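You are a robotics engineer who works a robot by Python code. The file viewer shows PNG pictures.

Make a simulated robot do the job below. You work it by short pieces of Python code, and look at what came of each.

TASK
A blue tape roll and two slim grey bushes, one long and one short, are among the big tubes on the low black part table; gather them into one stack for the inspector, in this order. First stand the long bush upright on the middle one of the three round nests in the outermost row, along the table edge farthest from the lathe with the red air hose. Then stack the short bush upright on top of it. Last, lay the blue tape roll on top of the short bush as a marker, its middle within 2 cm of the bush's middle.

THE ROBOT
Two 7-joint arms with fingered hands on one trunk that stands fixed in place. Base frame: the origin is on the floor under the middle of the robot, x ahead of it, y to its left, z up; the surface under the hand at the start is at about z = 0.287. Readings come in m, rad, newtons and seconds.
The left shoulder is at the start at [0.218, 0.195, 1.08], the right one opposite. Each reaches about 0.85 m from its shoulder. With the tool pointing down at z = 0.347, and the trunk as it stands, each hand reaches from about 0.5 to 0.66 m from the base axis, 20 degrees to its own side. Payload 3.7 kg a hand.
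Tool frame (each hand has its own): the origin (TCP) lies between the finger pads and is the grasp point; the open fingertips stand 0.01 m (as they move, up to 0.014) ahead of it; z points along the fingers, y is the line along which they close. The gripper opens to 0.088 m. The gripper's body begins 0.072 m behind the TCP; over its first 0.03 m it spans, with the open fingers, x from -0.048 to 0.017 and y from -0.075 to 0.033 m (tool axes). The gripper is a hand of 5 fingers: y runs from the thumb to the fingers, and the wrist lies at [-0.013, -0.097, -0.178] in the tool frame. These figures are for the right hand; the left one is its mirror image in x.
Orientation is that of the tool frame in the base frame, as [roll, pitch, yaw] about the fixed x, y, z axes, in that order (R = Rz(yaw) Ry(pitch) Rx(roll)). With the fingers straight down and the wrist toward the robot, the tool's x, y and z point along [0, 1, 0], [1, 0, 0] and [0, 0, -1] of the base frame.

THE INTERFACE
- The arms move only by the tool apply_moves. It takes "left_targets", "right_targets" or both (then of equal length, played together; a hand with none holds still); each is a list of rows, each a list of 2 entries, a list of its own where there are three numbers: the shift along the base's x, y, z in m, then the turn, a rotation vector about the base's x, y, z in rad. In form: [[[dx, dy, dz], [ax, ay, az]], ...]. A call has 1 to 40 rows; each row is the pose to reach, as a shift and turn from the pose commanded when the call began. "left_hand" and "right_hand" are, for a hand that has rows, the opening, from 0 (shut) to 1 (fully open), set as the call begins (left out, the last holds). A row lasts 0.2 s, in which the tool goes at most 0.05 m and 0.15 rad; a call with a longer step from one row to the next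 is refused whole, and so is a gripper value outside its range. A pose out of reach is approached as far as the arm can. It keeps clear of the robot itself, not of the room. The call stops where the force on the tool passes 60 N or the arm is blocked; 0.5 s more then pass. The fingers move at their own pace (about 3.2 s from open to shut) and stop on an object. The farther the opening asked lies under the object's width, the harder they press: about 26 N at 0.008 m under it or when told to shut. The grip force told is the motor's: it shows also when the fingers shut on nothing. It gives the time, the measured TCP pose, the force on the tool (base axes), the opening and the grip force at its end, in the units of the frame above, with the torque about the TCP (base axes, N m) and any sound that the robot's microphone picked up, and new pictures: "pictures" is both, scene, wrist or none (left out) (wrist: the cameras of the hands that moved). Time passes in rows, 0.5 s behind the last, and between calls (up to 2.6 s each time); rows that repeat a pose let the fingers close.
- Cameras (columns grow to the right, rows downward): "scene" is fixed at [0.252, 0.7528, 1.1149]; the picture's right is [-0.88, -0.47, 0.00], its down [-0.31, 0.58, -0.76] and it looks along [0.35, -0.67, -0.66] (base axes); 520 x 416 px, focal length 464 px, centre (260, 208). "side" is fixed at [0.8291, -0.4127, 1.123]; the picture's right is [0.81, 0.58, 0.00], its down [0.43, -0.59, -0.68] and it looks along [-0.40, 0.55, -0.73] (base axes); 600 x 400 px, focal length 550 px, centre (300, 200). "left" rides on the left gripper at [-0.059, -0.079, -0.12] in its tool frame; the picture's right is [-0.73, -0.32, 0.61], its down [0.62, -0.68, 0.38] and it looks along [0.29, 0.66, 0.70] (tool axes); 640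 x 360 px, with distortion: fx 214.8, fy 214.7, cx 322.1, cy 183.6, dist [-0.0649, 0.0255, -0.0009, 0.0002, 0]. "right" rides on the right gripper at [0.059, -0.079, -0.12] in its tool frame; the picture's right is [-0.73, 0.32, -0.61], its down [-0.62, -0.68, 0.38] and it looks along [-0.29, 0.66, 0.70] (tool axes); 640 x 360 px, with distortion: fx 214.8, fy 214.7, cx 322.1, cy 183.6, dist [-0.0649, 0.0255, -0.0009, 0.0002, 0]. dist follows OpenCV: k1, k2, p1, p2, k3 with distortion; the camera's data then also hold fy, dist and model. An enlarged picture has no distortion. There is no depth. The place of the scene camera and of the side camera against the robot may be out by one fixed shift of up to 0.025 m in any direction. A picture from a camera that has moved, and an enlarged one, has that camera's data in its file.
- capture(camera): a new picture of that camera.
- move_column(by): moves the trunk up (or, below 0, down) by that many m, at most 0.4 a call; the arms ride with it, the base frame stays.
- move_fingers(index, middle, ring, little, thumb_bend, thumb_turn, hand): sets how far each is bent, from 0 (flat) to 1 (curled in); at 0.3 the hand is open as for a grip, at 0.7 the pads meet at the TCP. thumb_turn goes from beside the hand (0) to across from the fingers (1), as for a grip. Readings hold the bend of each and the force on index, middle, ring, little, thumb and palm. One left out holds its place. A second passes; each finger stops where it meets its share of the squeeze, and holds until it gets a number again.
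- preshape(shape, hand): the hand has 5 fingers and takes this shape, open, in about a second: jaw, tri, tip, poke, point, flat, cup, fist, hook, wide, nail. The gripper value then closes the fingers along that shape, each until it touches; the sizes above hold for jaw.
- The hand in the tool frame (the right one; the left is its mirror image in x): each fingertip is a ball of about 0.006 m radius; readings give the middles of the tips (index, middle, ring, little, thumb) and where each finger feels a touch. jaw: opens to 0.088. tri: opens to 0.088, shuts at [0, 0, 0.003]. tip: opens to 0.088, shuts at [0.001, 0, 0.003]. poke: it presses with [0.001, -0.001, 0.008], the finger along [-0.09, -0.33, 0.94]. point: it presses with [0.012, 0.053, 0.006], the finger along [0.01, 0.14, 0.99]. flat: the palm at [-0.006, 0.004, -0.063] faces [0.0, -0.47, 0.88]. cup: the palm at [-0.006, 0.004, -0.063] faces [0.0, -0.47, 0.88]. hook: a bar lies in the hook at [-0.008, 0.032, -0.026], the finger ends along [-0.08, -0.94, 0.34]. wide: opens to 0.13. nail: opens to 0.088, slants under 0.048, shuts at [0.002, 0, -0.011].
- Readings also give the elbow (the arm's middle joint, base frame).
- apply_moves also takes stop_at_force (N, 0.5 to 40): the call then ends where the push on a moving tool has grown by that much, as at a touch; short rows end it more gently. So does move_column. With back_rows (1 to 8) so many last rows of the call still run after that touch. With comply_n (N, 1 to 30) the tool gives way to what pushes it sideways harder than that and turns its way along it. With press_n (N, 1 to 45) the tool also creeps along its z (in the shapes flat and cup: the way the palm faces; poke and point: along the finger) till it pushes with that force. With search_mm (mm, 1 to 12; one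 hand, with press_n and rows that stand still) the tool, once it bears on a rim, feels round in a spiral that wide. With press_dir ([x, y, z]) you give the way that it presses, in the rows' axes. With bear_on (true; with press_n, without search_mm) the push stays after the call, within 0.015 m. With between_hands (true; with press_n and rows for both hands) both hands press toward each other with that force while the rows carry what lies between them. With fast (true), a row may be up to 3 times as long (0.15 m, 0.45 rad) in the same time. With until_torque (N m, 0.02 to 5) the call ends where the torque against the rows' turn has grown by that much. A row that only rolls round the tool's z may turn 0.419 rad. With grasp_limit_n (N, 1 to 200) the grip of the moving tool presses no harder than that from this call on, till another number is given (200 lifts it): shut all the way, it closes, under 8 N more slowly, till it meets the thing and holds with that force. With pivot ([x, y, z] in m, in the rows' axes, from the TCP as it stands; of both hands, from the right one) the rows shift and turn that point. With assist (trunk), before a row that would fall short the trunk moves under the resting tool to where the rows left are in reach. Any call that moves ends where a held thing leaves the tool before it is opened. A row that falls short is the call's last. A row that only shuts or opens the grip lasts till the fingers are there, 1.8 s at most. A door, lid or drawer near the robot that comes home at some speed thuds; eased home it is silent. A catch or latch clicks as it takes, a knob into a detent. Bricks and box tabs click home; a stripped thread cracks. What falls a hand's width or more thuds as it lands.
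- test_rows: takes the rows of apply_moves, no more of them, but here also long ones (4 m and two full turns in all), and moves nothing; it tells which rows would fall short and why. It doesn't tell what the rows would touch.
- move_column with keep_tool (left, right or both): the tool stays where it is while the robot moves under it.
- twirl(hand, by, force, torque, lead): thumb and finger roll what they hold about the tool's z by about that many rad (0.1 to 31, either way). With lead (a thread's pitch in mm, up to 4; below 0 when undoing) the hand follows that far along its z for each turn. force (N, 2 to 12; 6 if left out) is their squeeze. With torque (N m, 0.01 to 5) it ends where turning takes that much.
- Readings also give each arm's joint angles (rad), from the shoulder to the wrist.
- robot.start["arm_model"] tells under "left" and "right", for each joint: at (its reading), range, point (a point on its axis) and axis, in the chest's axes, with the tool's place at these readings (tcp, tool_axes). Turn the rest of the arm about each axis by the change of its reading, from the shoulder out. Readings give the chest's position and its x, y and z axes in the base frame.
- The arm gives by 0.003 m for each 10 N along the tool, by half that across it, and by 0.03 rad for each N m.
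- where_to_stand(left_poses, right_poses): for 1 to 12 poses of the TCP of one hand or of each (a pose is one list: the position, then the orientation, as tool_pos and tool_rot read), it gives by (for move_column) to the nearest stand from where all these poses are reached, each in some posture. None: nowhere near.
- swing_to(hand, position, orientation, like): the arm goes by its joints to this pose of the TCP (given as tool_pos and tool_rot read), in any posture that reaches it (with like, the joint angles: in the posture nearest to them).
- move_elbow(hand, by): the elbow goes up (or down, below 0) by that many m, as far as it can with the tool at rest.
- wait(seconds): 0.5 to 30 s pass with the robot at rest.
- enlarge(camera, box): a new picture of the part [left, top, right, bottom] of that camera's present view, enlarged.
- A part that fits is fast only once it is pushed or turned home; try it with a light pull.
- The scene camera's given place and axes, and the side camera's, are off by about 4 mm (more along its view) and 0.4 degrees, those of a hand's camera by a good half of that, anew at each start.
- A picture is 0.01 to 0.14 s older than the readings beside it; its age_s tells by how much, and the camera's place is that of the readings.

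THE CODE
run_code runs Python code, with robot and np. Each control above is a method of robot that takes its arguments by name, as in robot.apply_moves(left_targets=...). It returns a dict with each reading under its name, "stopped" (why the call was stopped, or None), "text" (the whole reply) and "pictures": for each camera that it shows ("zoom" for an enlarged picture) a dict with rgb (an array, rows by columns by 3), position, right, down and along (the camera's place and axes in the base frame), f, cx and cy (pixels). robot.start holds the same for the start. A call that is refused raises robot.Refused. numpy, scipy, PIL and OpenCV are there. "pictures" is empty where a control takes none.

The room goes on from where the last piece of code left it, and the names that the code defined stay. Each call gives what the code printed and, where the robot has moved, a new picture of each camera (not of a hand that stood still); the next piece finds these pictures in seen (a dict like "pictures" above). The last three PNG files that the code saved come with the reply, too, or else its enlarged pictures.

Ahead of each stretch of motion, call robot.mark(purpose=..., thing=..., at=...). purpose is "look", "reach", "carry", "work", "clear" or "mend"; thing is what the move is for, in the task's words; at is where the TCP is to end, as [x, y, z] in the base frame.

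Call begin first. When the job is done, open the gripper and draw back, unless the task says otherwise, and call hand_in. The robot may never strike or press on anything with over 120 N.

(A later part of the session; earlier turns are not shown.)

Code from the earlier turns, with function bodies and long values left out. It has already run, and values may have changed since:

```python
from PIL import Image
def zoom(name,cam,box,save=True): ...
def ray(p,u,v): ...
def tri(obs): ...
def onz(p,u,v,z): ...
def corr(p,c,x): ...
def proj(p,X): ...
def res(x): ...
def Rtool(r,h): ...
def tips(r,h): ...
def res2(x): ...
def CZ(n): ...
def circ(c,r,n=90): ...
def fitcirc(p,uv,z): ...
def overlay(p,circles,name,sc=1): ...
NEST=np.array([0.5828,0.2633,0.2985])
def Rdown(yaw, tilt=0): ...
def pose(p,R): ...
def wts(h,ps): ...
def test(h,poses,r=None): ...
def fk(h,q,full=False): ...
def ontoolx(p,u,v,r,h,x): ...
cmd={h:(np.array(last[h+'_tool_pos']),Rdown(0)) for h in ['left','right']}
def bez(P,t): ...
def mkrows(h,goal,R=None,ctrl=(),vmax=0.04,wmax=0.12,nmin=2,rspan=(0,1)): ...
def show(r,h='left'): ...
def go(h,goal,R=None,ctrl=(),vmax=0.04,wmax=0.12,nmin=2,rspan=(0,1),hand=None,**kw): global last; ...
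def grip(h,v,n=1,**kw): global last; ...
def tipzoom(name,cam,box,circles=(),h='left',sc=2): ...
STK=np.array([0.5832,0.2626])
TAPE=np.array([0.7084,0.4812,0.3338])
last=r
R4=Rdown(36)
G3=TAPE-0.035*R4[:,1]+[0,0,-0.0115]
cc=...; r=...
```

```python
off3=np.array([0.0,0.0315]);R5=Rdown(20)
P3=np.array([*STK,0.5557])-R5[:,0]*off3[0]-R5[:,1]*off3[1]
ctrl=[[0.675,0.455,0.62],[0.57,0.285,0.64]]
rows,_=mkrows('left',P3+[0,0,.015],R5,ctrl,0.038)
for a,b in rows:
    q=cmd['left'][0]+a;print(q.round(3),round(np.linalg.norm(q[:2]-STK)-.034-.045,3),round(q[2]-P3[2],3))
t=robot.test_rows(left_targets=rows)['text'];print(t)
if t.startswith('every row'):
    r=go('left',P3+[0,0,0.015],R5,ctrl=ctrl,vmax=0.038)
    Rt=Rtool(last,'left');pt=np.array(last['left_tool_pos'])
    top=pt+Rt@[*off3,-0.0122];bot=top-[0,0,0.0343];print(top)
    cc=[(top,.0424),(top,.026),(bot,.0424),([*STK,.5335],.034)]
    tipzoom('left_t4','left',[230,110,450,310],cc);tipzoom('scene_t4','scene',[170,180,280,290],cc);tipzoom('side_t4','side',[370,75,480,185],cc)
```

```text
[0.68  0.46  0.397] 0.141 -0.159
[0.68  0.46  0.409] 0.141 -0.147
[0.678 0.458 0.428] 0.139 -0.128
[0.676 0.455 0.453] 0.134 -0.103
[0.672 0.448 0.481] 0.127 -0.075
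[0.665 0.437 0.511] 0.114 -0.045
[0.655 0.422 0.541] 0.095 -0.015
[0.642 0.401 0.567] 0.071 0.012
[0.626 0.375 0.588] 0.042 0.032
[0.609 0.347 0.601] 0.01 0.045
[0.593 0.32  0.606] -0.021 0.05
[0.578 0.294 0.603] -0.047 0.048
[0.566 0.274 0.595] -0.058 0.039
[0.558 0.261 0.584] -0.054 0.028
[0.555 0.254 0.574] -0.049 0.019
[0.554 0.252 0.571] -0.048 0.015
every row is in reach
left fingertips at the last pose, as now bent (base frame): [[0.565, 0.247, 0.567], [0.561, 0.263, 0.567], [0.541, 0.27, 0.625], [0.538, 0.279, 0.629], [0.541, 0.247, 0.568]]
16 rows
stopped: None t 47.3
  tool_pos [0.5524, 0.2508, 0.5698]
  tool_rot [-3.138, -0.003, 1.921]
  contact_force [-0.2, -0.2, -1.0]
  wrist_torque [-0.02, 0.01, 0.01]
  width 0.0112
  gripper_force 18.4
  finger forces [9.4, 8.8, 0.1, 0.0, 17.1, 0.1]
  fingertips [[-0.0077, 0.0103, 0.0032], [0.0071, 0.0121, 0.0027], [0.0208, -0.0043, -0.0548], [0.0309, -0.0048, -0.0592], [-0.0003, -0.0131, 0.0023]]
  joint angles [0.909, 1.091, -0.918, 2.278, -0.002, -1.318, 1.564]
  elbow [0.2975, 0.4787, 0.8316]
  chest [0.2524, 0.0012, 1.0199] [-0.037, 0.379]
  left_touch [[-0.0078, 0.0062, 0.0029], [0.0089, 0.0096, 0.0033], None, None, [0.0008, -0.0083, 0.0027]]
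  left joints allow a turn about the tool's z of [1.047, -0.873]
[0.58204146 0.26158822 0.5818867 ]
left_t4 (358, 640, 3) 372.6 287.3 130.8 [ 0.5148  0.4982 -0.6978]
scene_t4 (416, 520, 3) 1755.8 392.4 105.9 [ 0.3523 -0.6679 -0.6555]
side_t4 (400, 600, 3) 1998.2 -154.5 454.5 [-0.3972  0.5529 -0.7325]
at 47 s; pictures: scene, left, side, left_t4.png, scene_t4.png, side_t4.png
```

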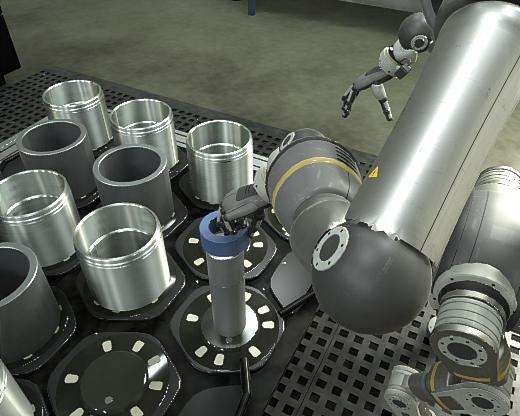

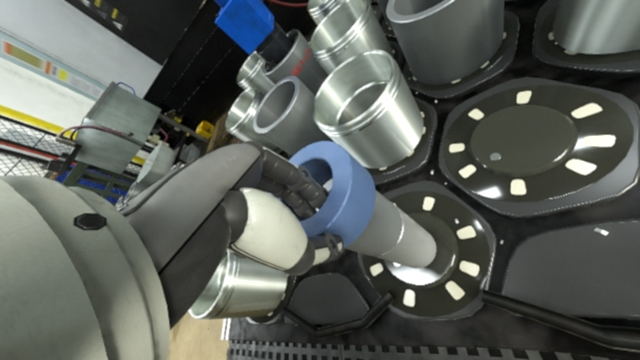

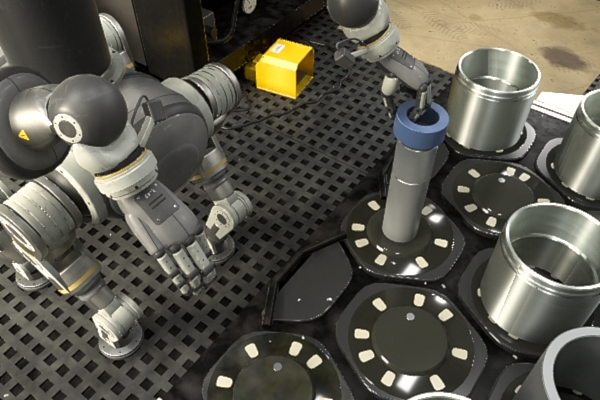

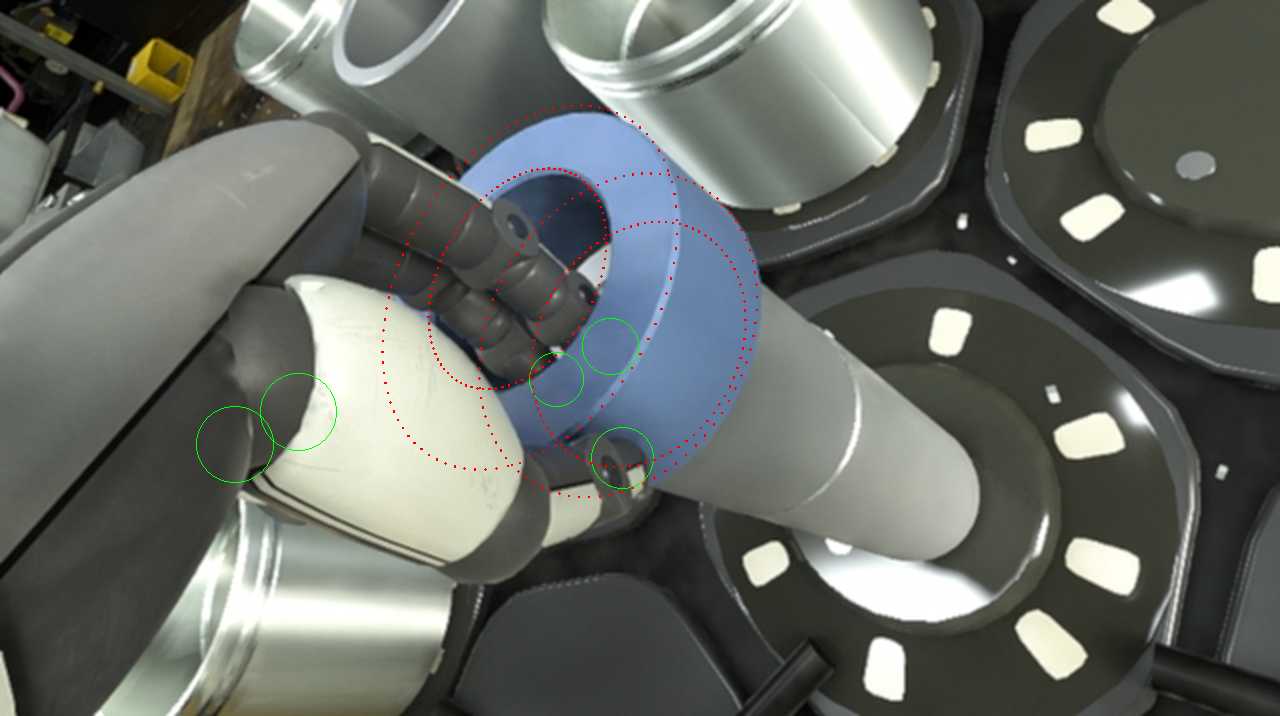

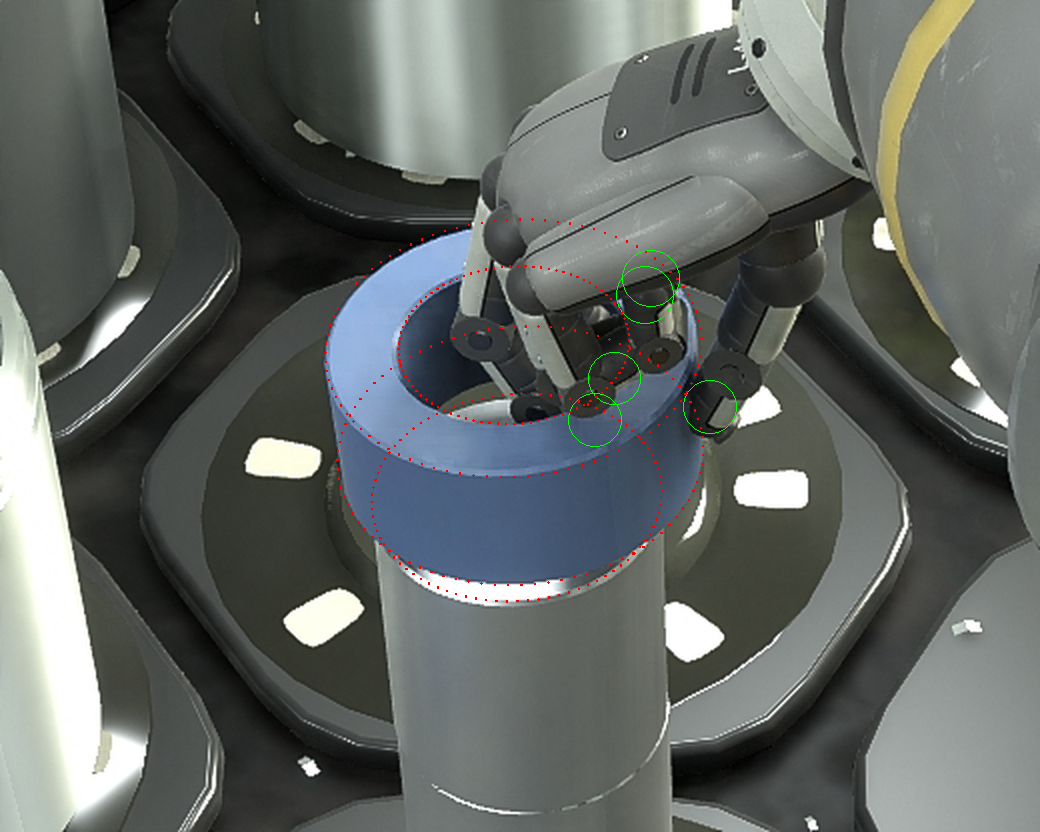

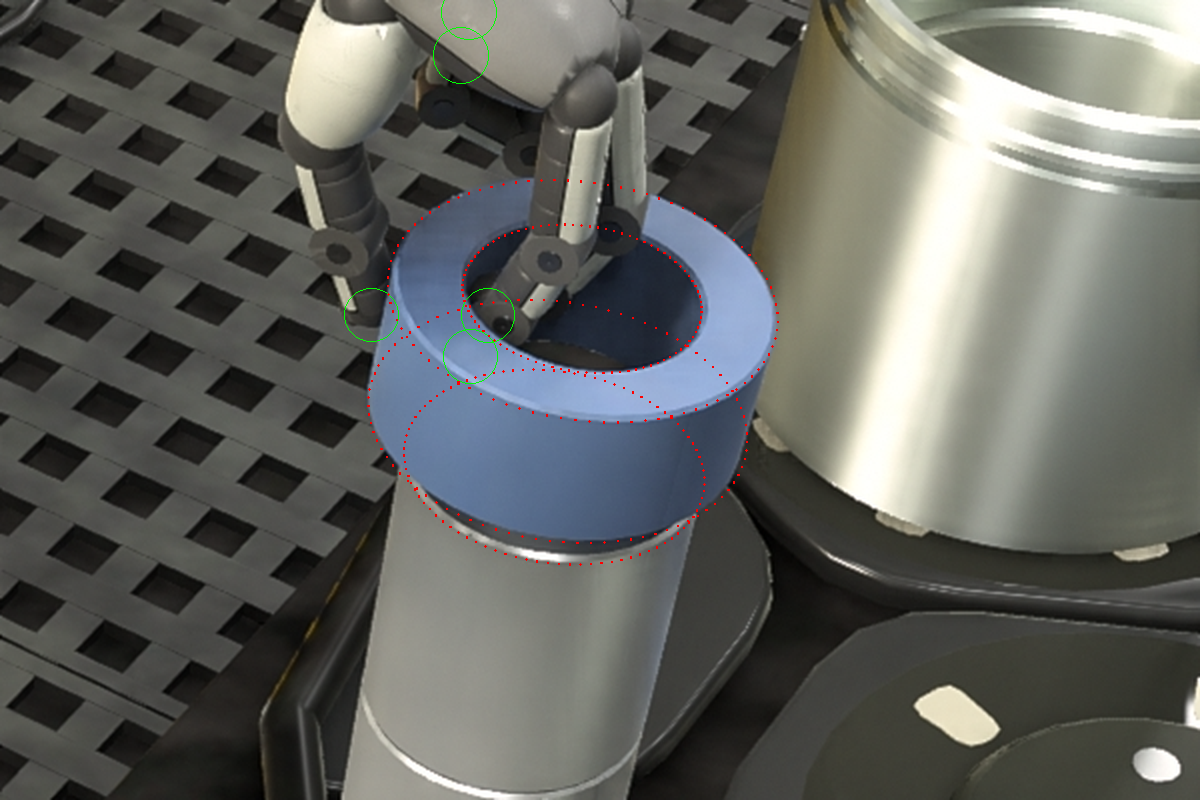

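```python
rows=[[[0.0004*a,0.001*a,z],[0,0,0]] for a,z in [(.4,-.004),(.8,-.008),(1,-.011),(1,-.0127),(1,-.014),(1,-.015),(1,-.016),(1,-.017),(1,-.018)]]
r=robot.apply_moves(left_targets=rows,stop_at_force=2.5);last=r;show(r)
cmd['left']=(np.array(r['left_tool_pos']),R5) if r['stopped'] else (cmd['left'][0]+rows[-1][0],R5)
cc=[([*STK,.5675],.0424),([*STK,.5675],.026),([*STK,.5335],.0424),([*STK,.458],.034)]
tipzoom('scene_t5','scene',[170,190,280,300],cc);tipzoom('side_t5','side',[365,85,475,195],cc)
```

```text
stopped: stopped in row 9 (left hand): the force on the tool changed by as much as was asked; the commanded pose now lies on the row's line, as far along as the tool got t 49.7
  tool_pos [0.5543, 0.2514, 0.5562]
  tool_rot [-3.14, -0.005, 1.921]
  contact_force [-0.3, 0.5, 1.0]
  wrist_torque [-0.01, -0.04, 0.03]
  width 0.0112
  gripper_force 17.5
  finger forces [9.5, 8.6, 0.1, 0.1, 17.5, 0.0]
  fingertips [[-0.0077, 0.0103, 0.0032], [0.0087, 0.0112, 0.0034], [0.0208, -0.0043, -0.0548], [0.0309, -0.0048, -0.0592], [-0.0003, -0.0131, 0.0023]]
  joint angles [0.901, 1.068, -0.923, 2.234, -0.028, -1.288, 1.564]
  elbow [0.2967, 0.4799, 0.8233]
  chest [0.2523, 0.0012, 1.02] [-0.037, 0.378]
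  left_touch [[-0.0082, 0.0076, 0.003], [0.0094, 0.0083, 0.003], None, None, [0.0013, -0.0101, 0.0022]]
  left joints allow a turn about the tool's z of [1.047, -1.92]
  stopped in row 9 (left hand) the force on the tool changed by as much as was asked; the commanded pose now lies on the row's line, as far along as the tool got
scene_t5 (416, 520, 3) 1755.8 392.4 68.1 [ 0.3523 -0.6679 -0.6555]
side_t5 (400, 600, 3) 1998.2 -136.4 418.2 [-0.3972  0.5529 -0.7325]
at 50 s; pictures: scene, left, side, scene_t5.png, side_t5.png
```

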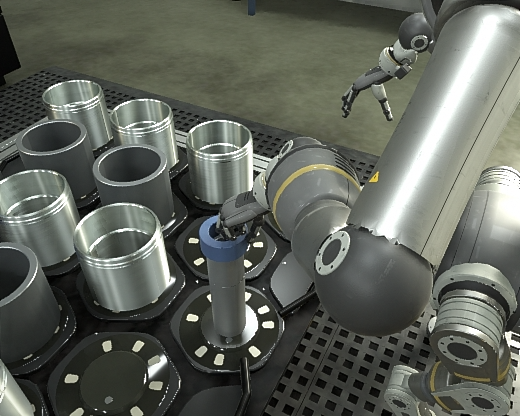

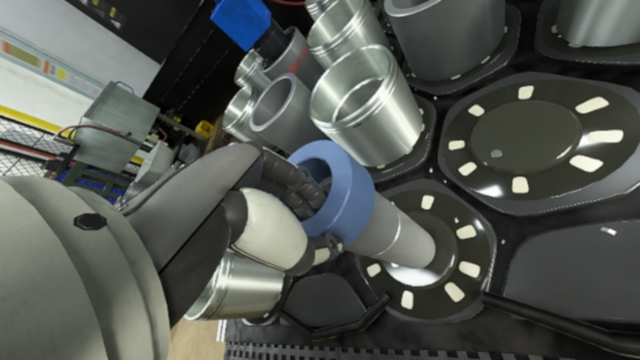

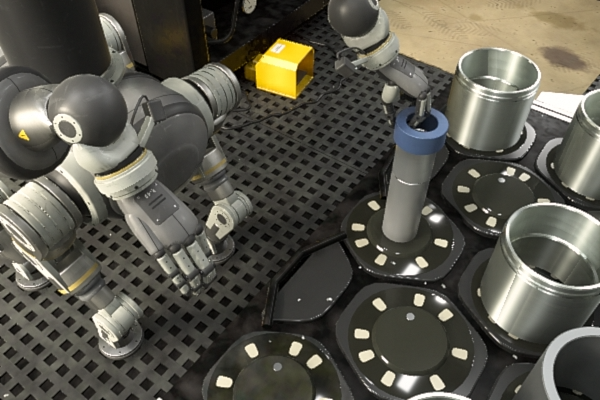

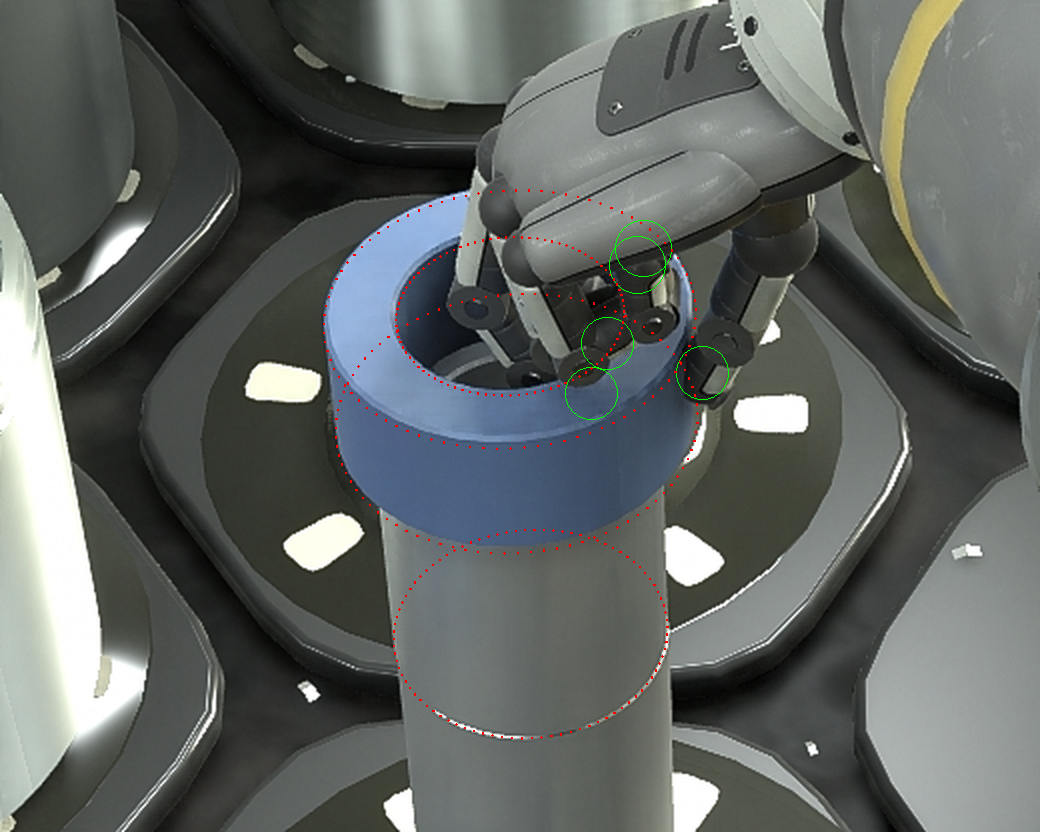

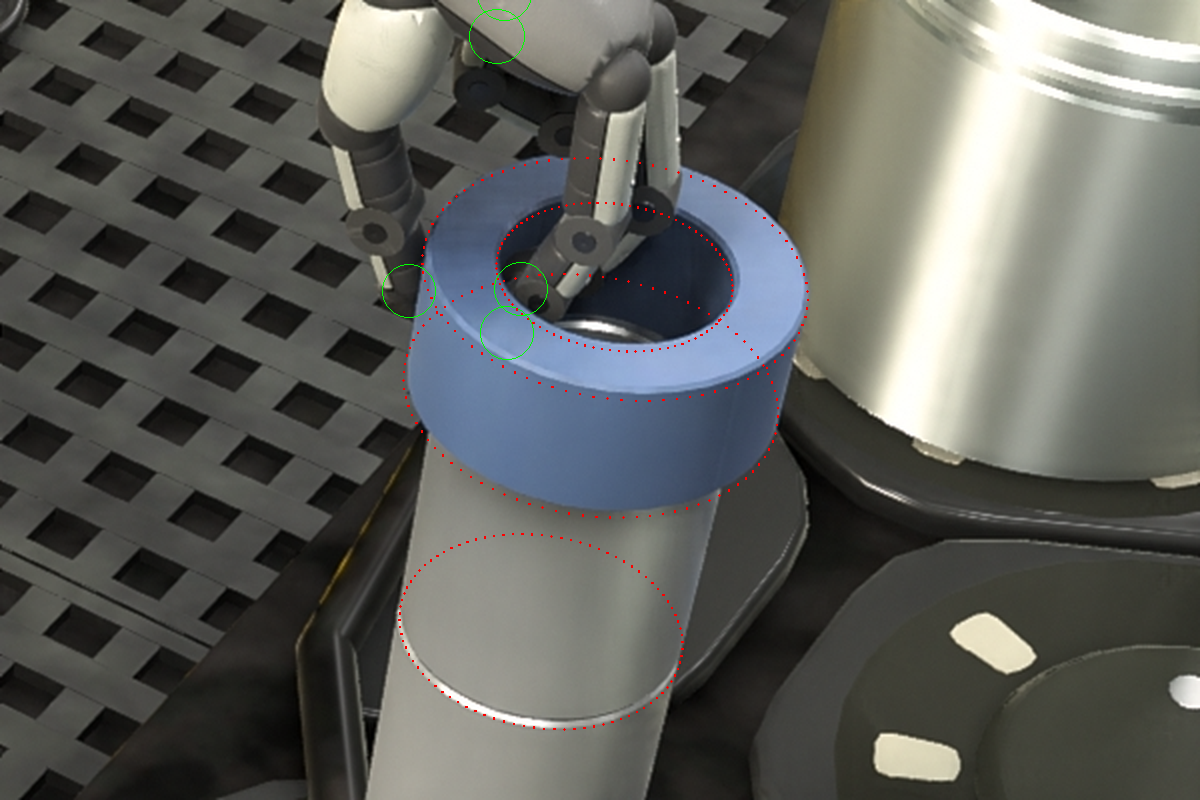

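```python
p0,_=cmd['left'];END=np.array([0.49,0.42,0.62])
t=test('left',[(p0+[0,0,.045],R5),(p0+[-.015,.05,.065],R5),(END,R5)]);print(t)
robot.mark(purpose='clear',thing='blue tape roll',at=END.tolist())
r=grip('left',0.45)
if r['left_width']>0.033 and max(r['left_finger forces'])<1:
    r=go('left',p0+[0,0,0.045],R5,vmax=0.02)
    if t.startswith('every row') and r['stopped'] is None:
        r=go('left',END,R5,ctrl=[p0+[-.005,.03,.07]],hand=1.0)
zoom('scene_end','scene',[160,200,300,370]);zoom('side_end','side',[330,90,490,270])
```

```text
every row is in reach
left fingertips at the last pose, as now bent (base frame): [[0.501, 0.418, 0.616], [0.497, 0.432, 0.616], [0.478, 0.44, 0.673], [0.474, 0.449, 0.677], [0.477, 0.417, 0.617]]
stopped: None t 51.6
  tool_pos [0.5543, 0.2514, 0.556]
  tool_rot [-3.14, -0.004, 1.92]
  contact_force [-0.1, 0.4, -0.6]
  wrist_torque [-0.02, 0.02, 0.0]
  width 0.04
  gripper_force 0.1
  finger forces [0.0, 0.1, 0.0, 0.0, 0.1, 0.0]
  fingertips [[-0.0072, 0.0258, 0.0035], [0.0079, 0.0252, 0.0031], [0.0214, -0.0045, -0.0478], [0.0304, -0.0071, -0.0541], [0.0001, -0.0275, 0.0014]]
  joint angles [0.901, 1.068, -0.923, 2.232, -0.026, -1.288, 1.564]
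  elbow [0.2967, 0.4799, 0.8233]
  chest [0.2523, 0.0012, 1.02] [-0.037, 0.378]
  left_mean force [0.17, 0.01, 0.39]
  right_mean force [0.14, 0.12, 0.14]
  left joints allow a turn about the tool's z of [1.047, -1.92]
4 rows
stopped: None t 52.7
  tool_pos [0.5539, 0.2522, 0.6006]
  tool_rot [-3.14, -0.004, 1.92]
  contact_force [-0.2, 0.4, 0.7]
  wrist_torque [0.01, 0.01, -0.02]
  width 0.04
  gripper_force 0.0
  finger forces [0.1, 0.1, 0.0, 0.0, 0.0, 0.1]
  fingertips [[-0.0072, 0.0258, 0.0035], [0.0079, 0.0252, 0.0031], [0.021, -0.0059, -0.0469], [0.0313, -0.0073, -0.0516], [0.0001, -0.0275, 0.0014]]
  joint angles [0.918, 1.129, -0.867, 2.36, 0.059, -1.37, 1.541]
  elbow [0.2967, 0.4877, 0.844]
  chest [0.2523, 0.0012, 1.02] [-0.037, 0.378]
  left joints allow a turn about the tool's z of [1.047, -0.698]
7 rows
stopped: None t 54.5
  tool_pos [0.4878, 0.4214, 0.617]
  tool_rot [-3.14, -0.003, 1.92]
  contact_force [-0.4, 0.0, -0.2]
  wrist_torque [-0.01, -0.02, 0.01]
  width 0.0879
  gripper_force 0.2
  finger forces [0.1, 0.0, 0.0, 0.0, 0.1, 0.1]
  fingertips [[-0.0071, 0.0492, 0.0022], [0.0072, 0.0501, 0.0035], [0.021, -0.0059, -0.0469], [0.0313, -0.0073, -0.0516], [0.0003, -0.0497, 0.0011]]
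  joint angles [0.721, 1.803, -1.005, 2.286, -0.204, -0.761, 2.159]
  elbow [0.288, 0.5271, 1.0559]
  chest [0.2529, 0.0007, 1.0207] [-0.037, 0.378]
  left joints allow a turn about the tool's z of [0.698, -1.92]
scene_end (416, 520, 3) 1136.1 333.4 19.6 [ 0.3523 -0.6679 -0.6555]
side_end (400, 600, 3) 1221.1 55.6 244.4 [-0.3972  0.5529 -0.7325]
at 55 s; pictures: scene, left, side, scene_end.png, side_end.png
```

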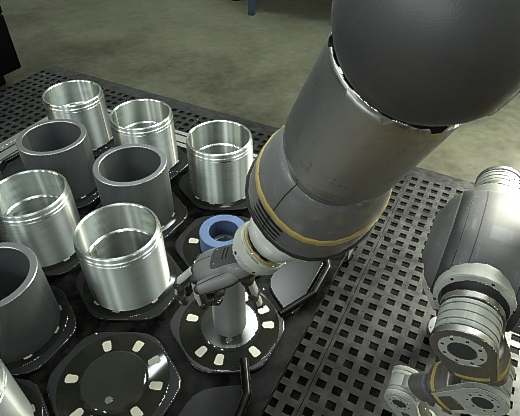

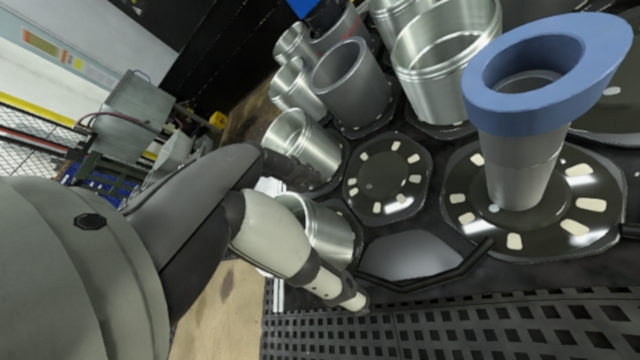

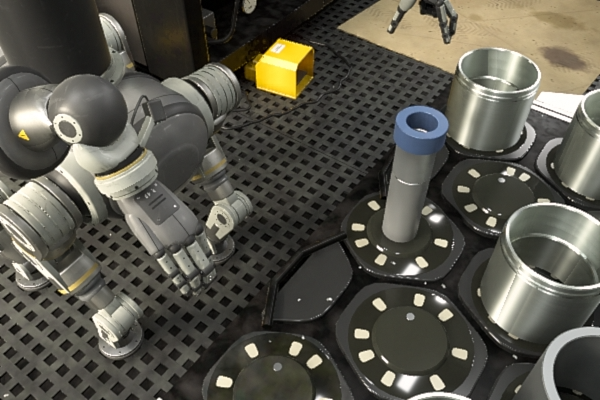

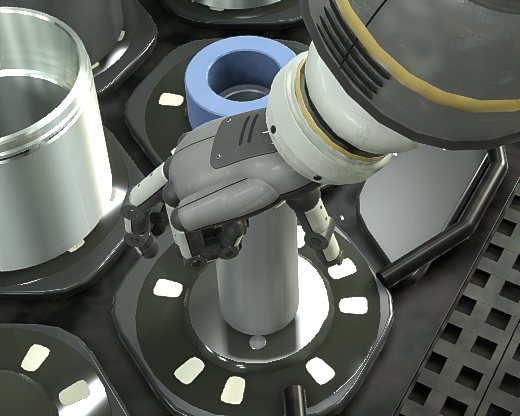

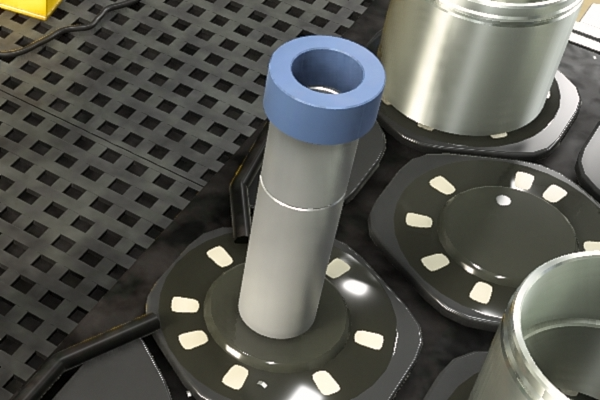

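```python
X,e=tri([(CZ('side_end'),327.5,71.5),(CZ('scene_end'),245,75)]);print(X,e,'offset mm',np.linalg.norm(X[:2]-STK)*1000)
cc=[([*STK,.568],.0424),([*STK,.568],.026),([*STK,.534],.0424),([*STK,.458],.034),([*STK,.2995],.034),(NEST,.0603)]
tipzoom('left_end','left',[420,0,640,270],cc);tipzoom('side_end2','side',[330,90,490,270],cc)
a=robot.start['pictures']['side']['rgb'].astype(int);b=seen['side']['rgb'].astype(int)
c=robot.start['pictures']['scene']['rgb'].astype(int);d=seen['scene']['rgb'].astype(int)
Image.fromarray(np.hstack([np.abs(a-b),np.abs(c-d)[16:]]).astype(np.uint8)).save('diff.png')
```

```text
[0.5834 0.2622 0.5694] [0.0004 0.0004] offset mm 0.4472135954999583
left_end (358, 640, 3) 273.9 201.7 243.0 [ 0.5143  0.4983 -0.6981]
side_end2 (400, 600, 3) 1221.1 55.6 244.4 [-0.3972  0.5529 -0.7325]
at 55 s; pictures: left_end.png, side_end2.png, diff.png
```

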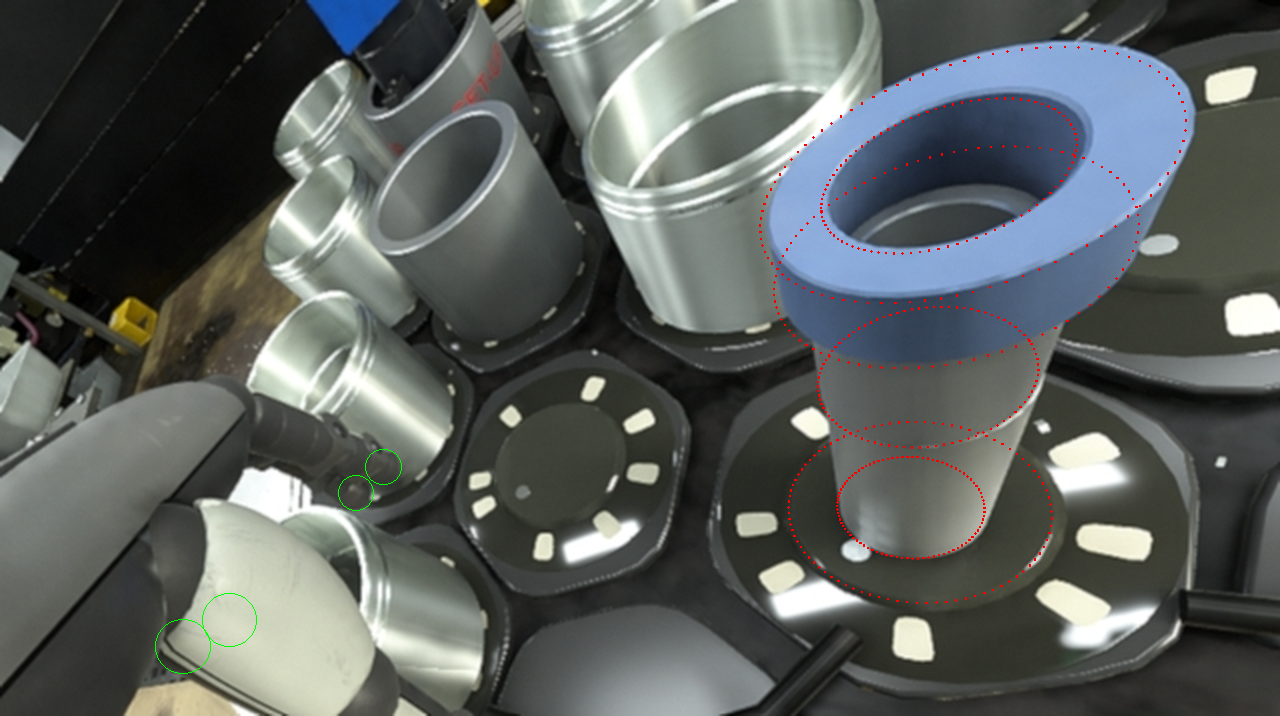

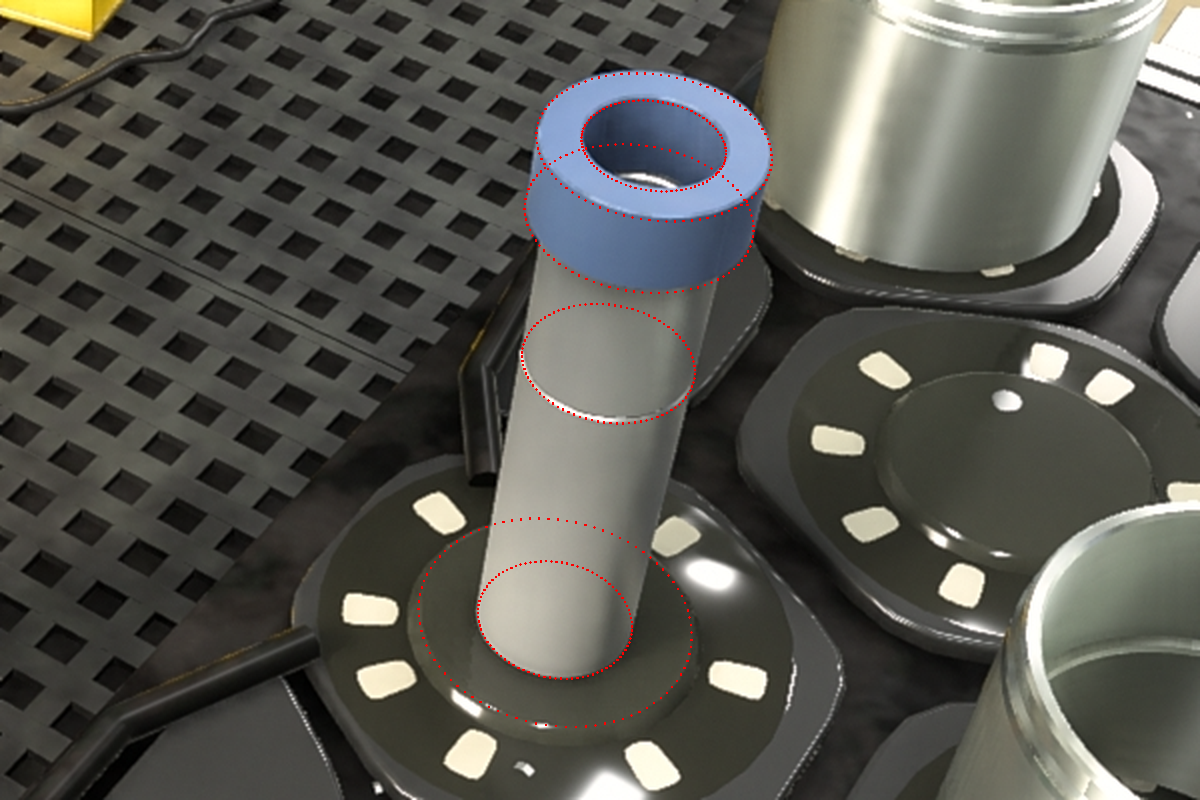

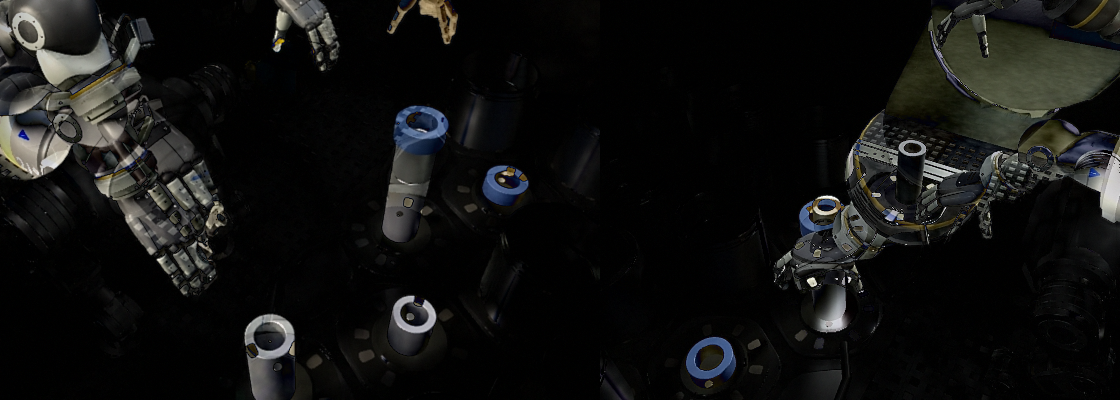

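Request:
hand_in()

```text
Handed in.
```

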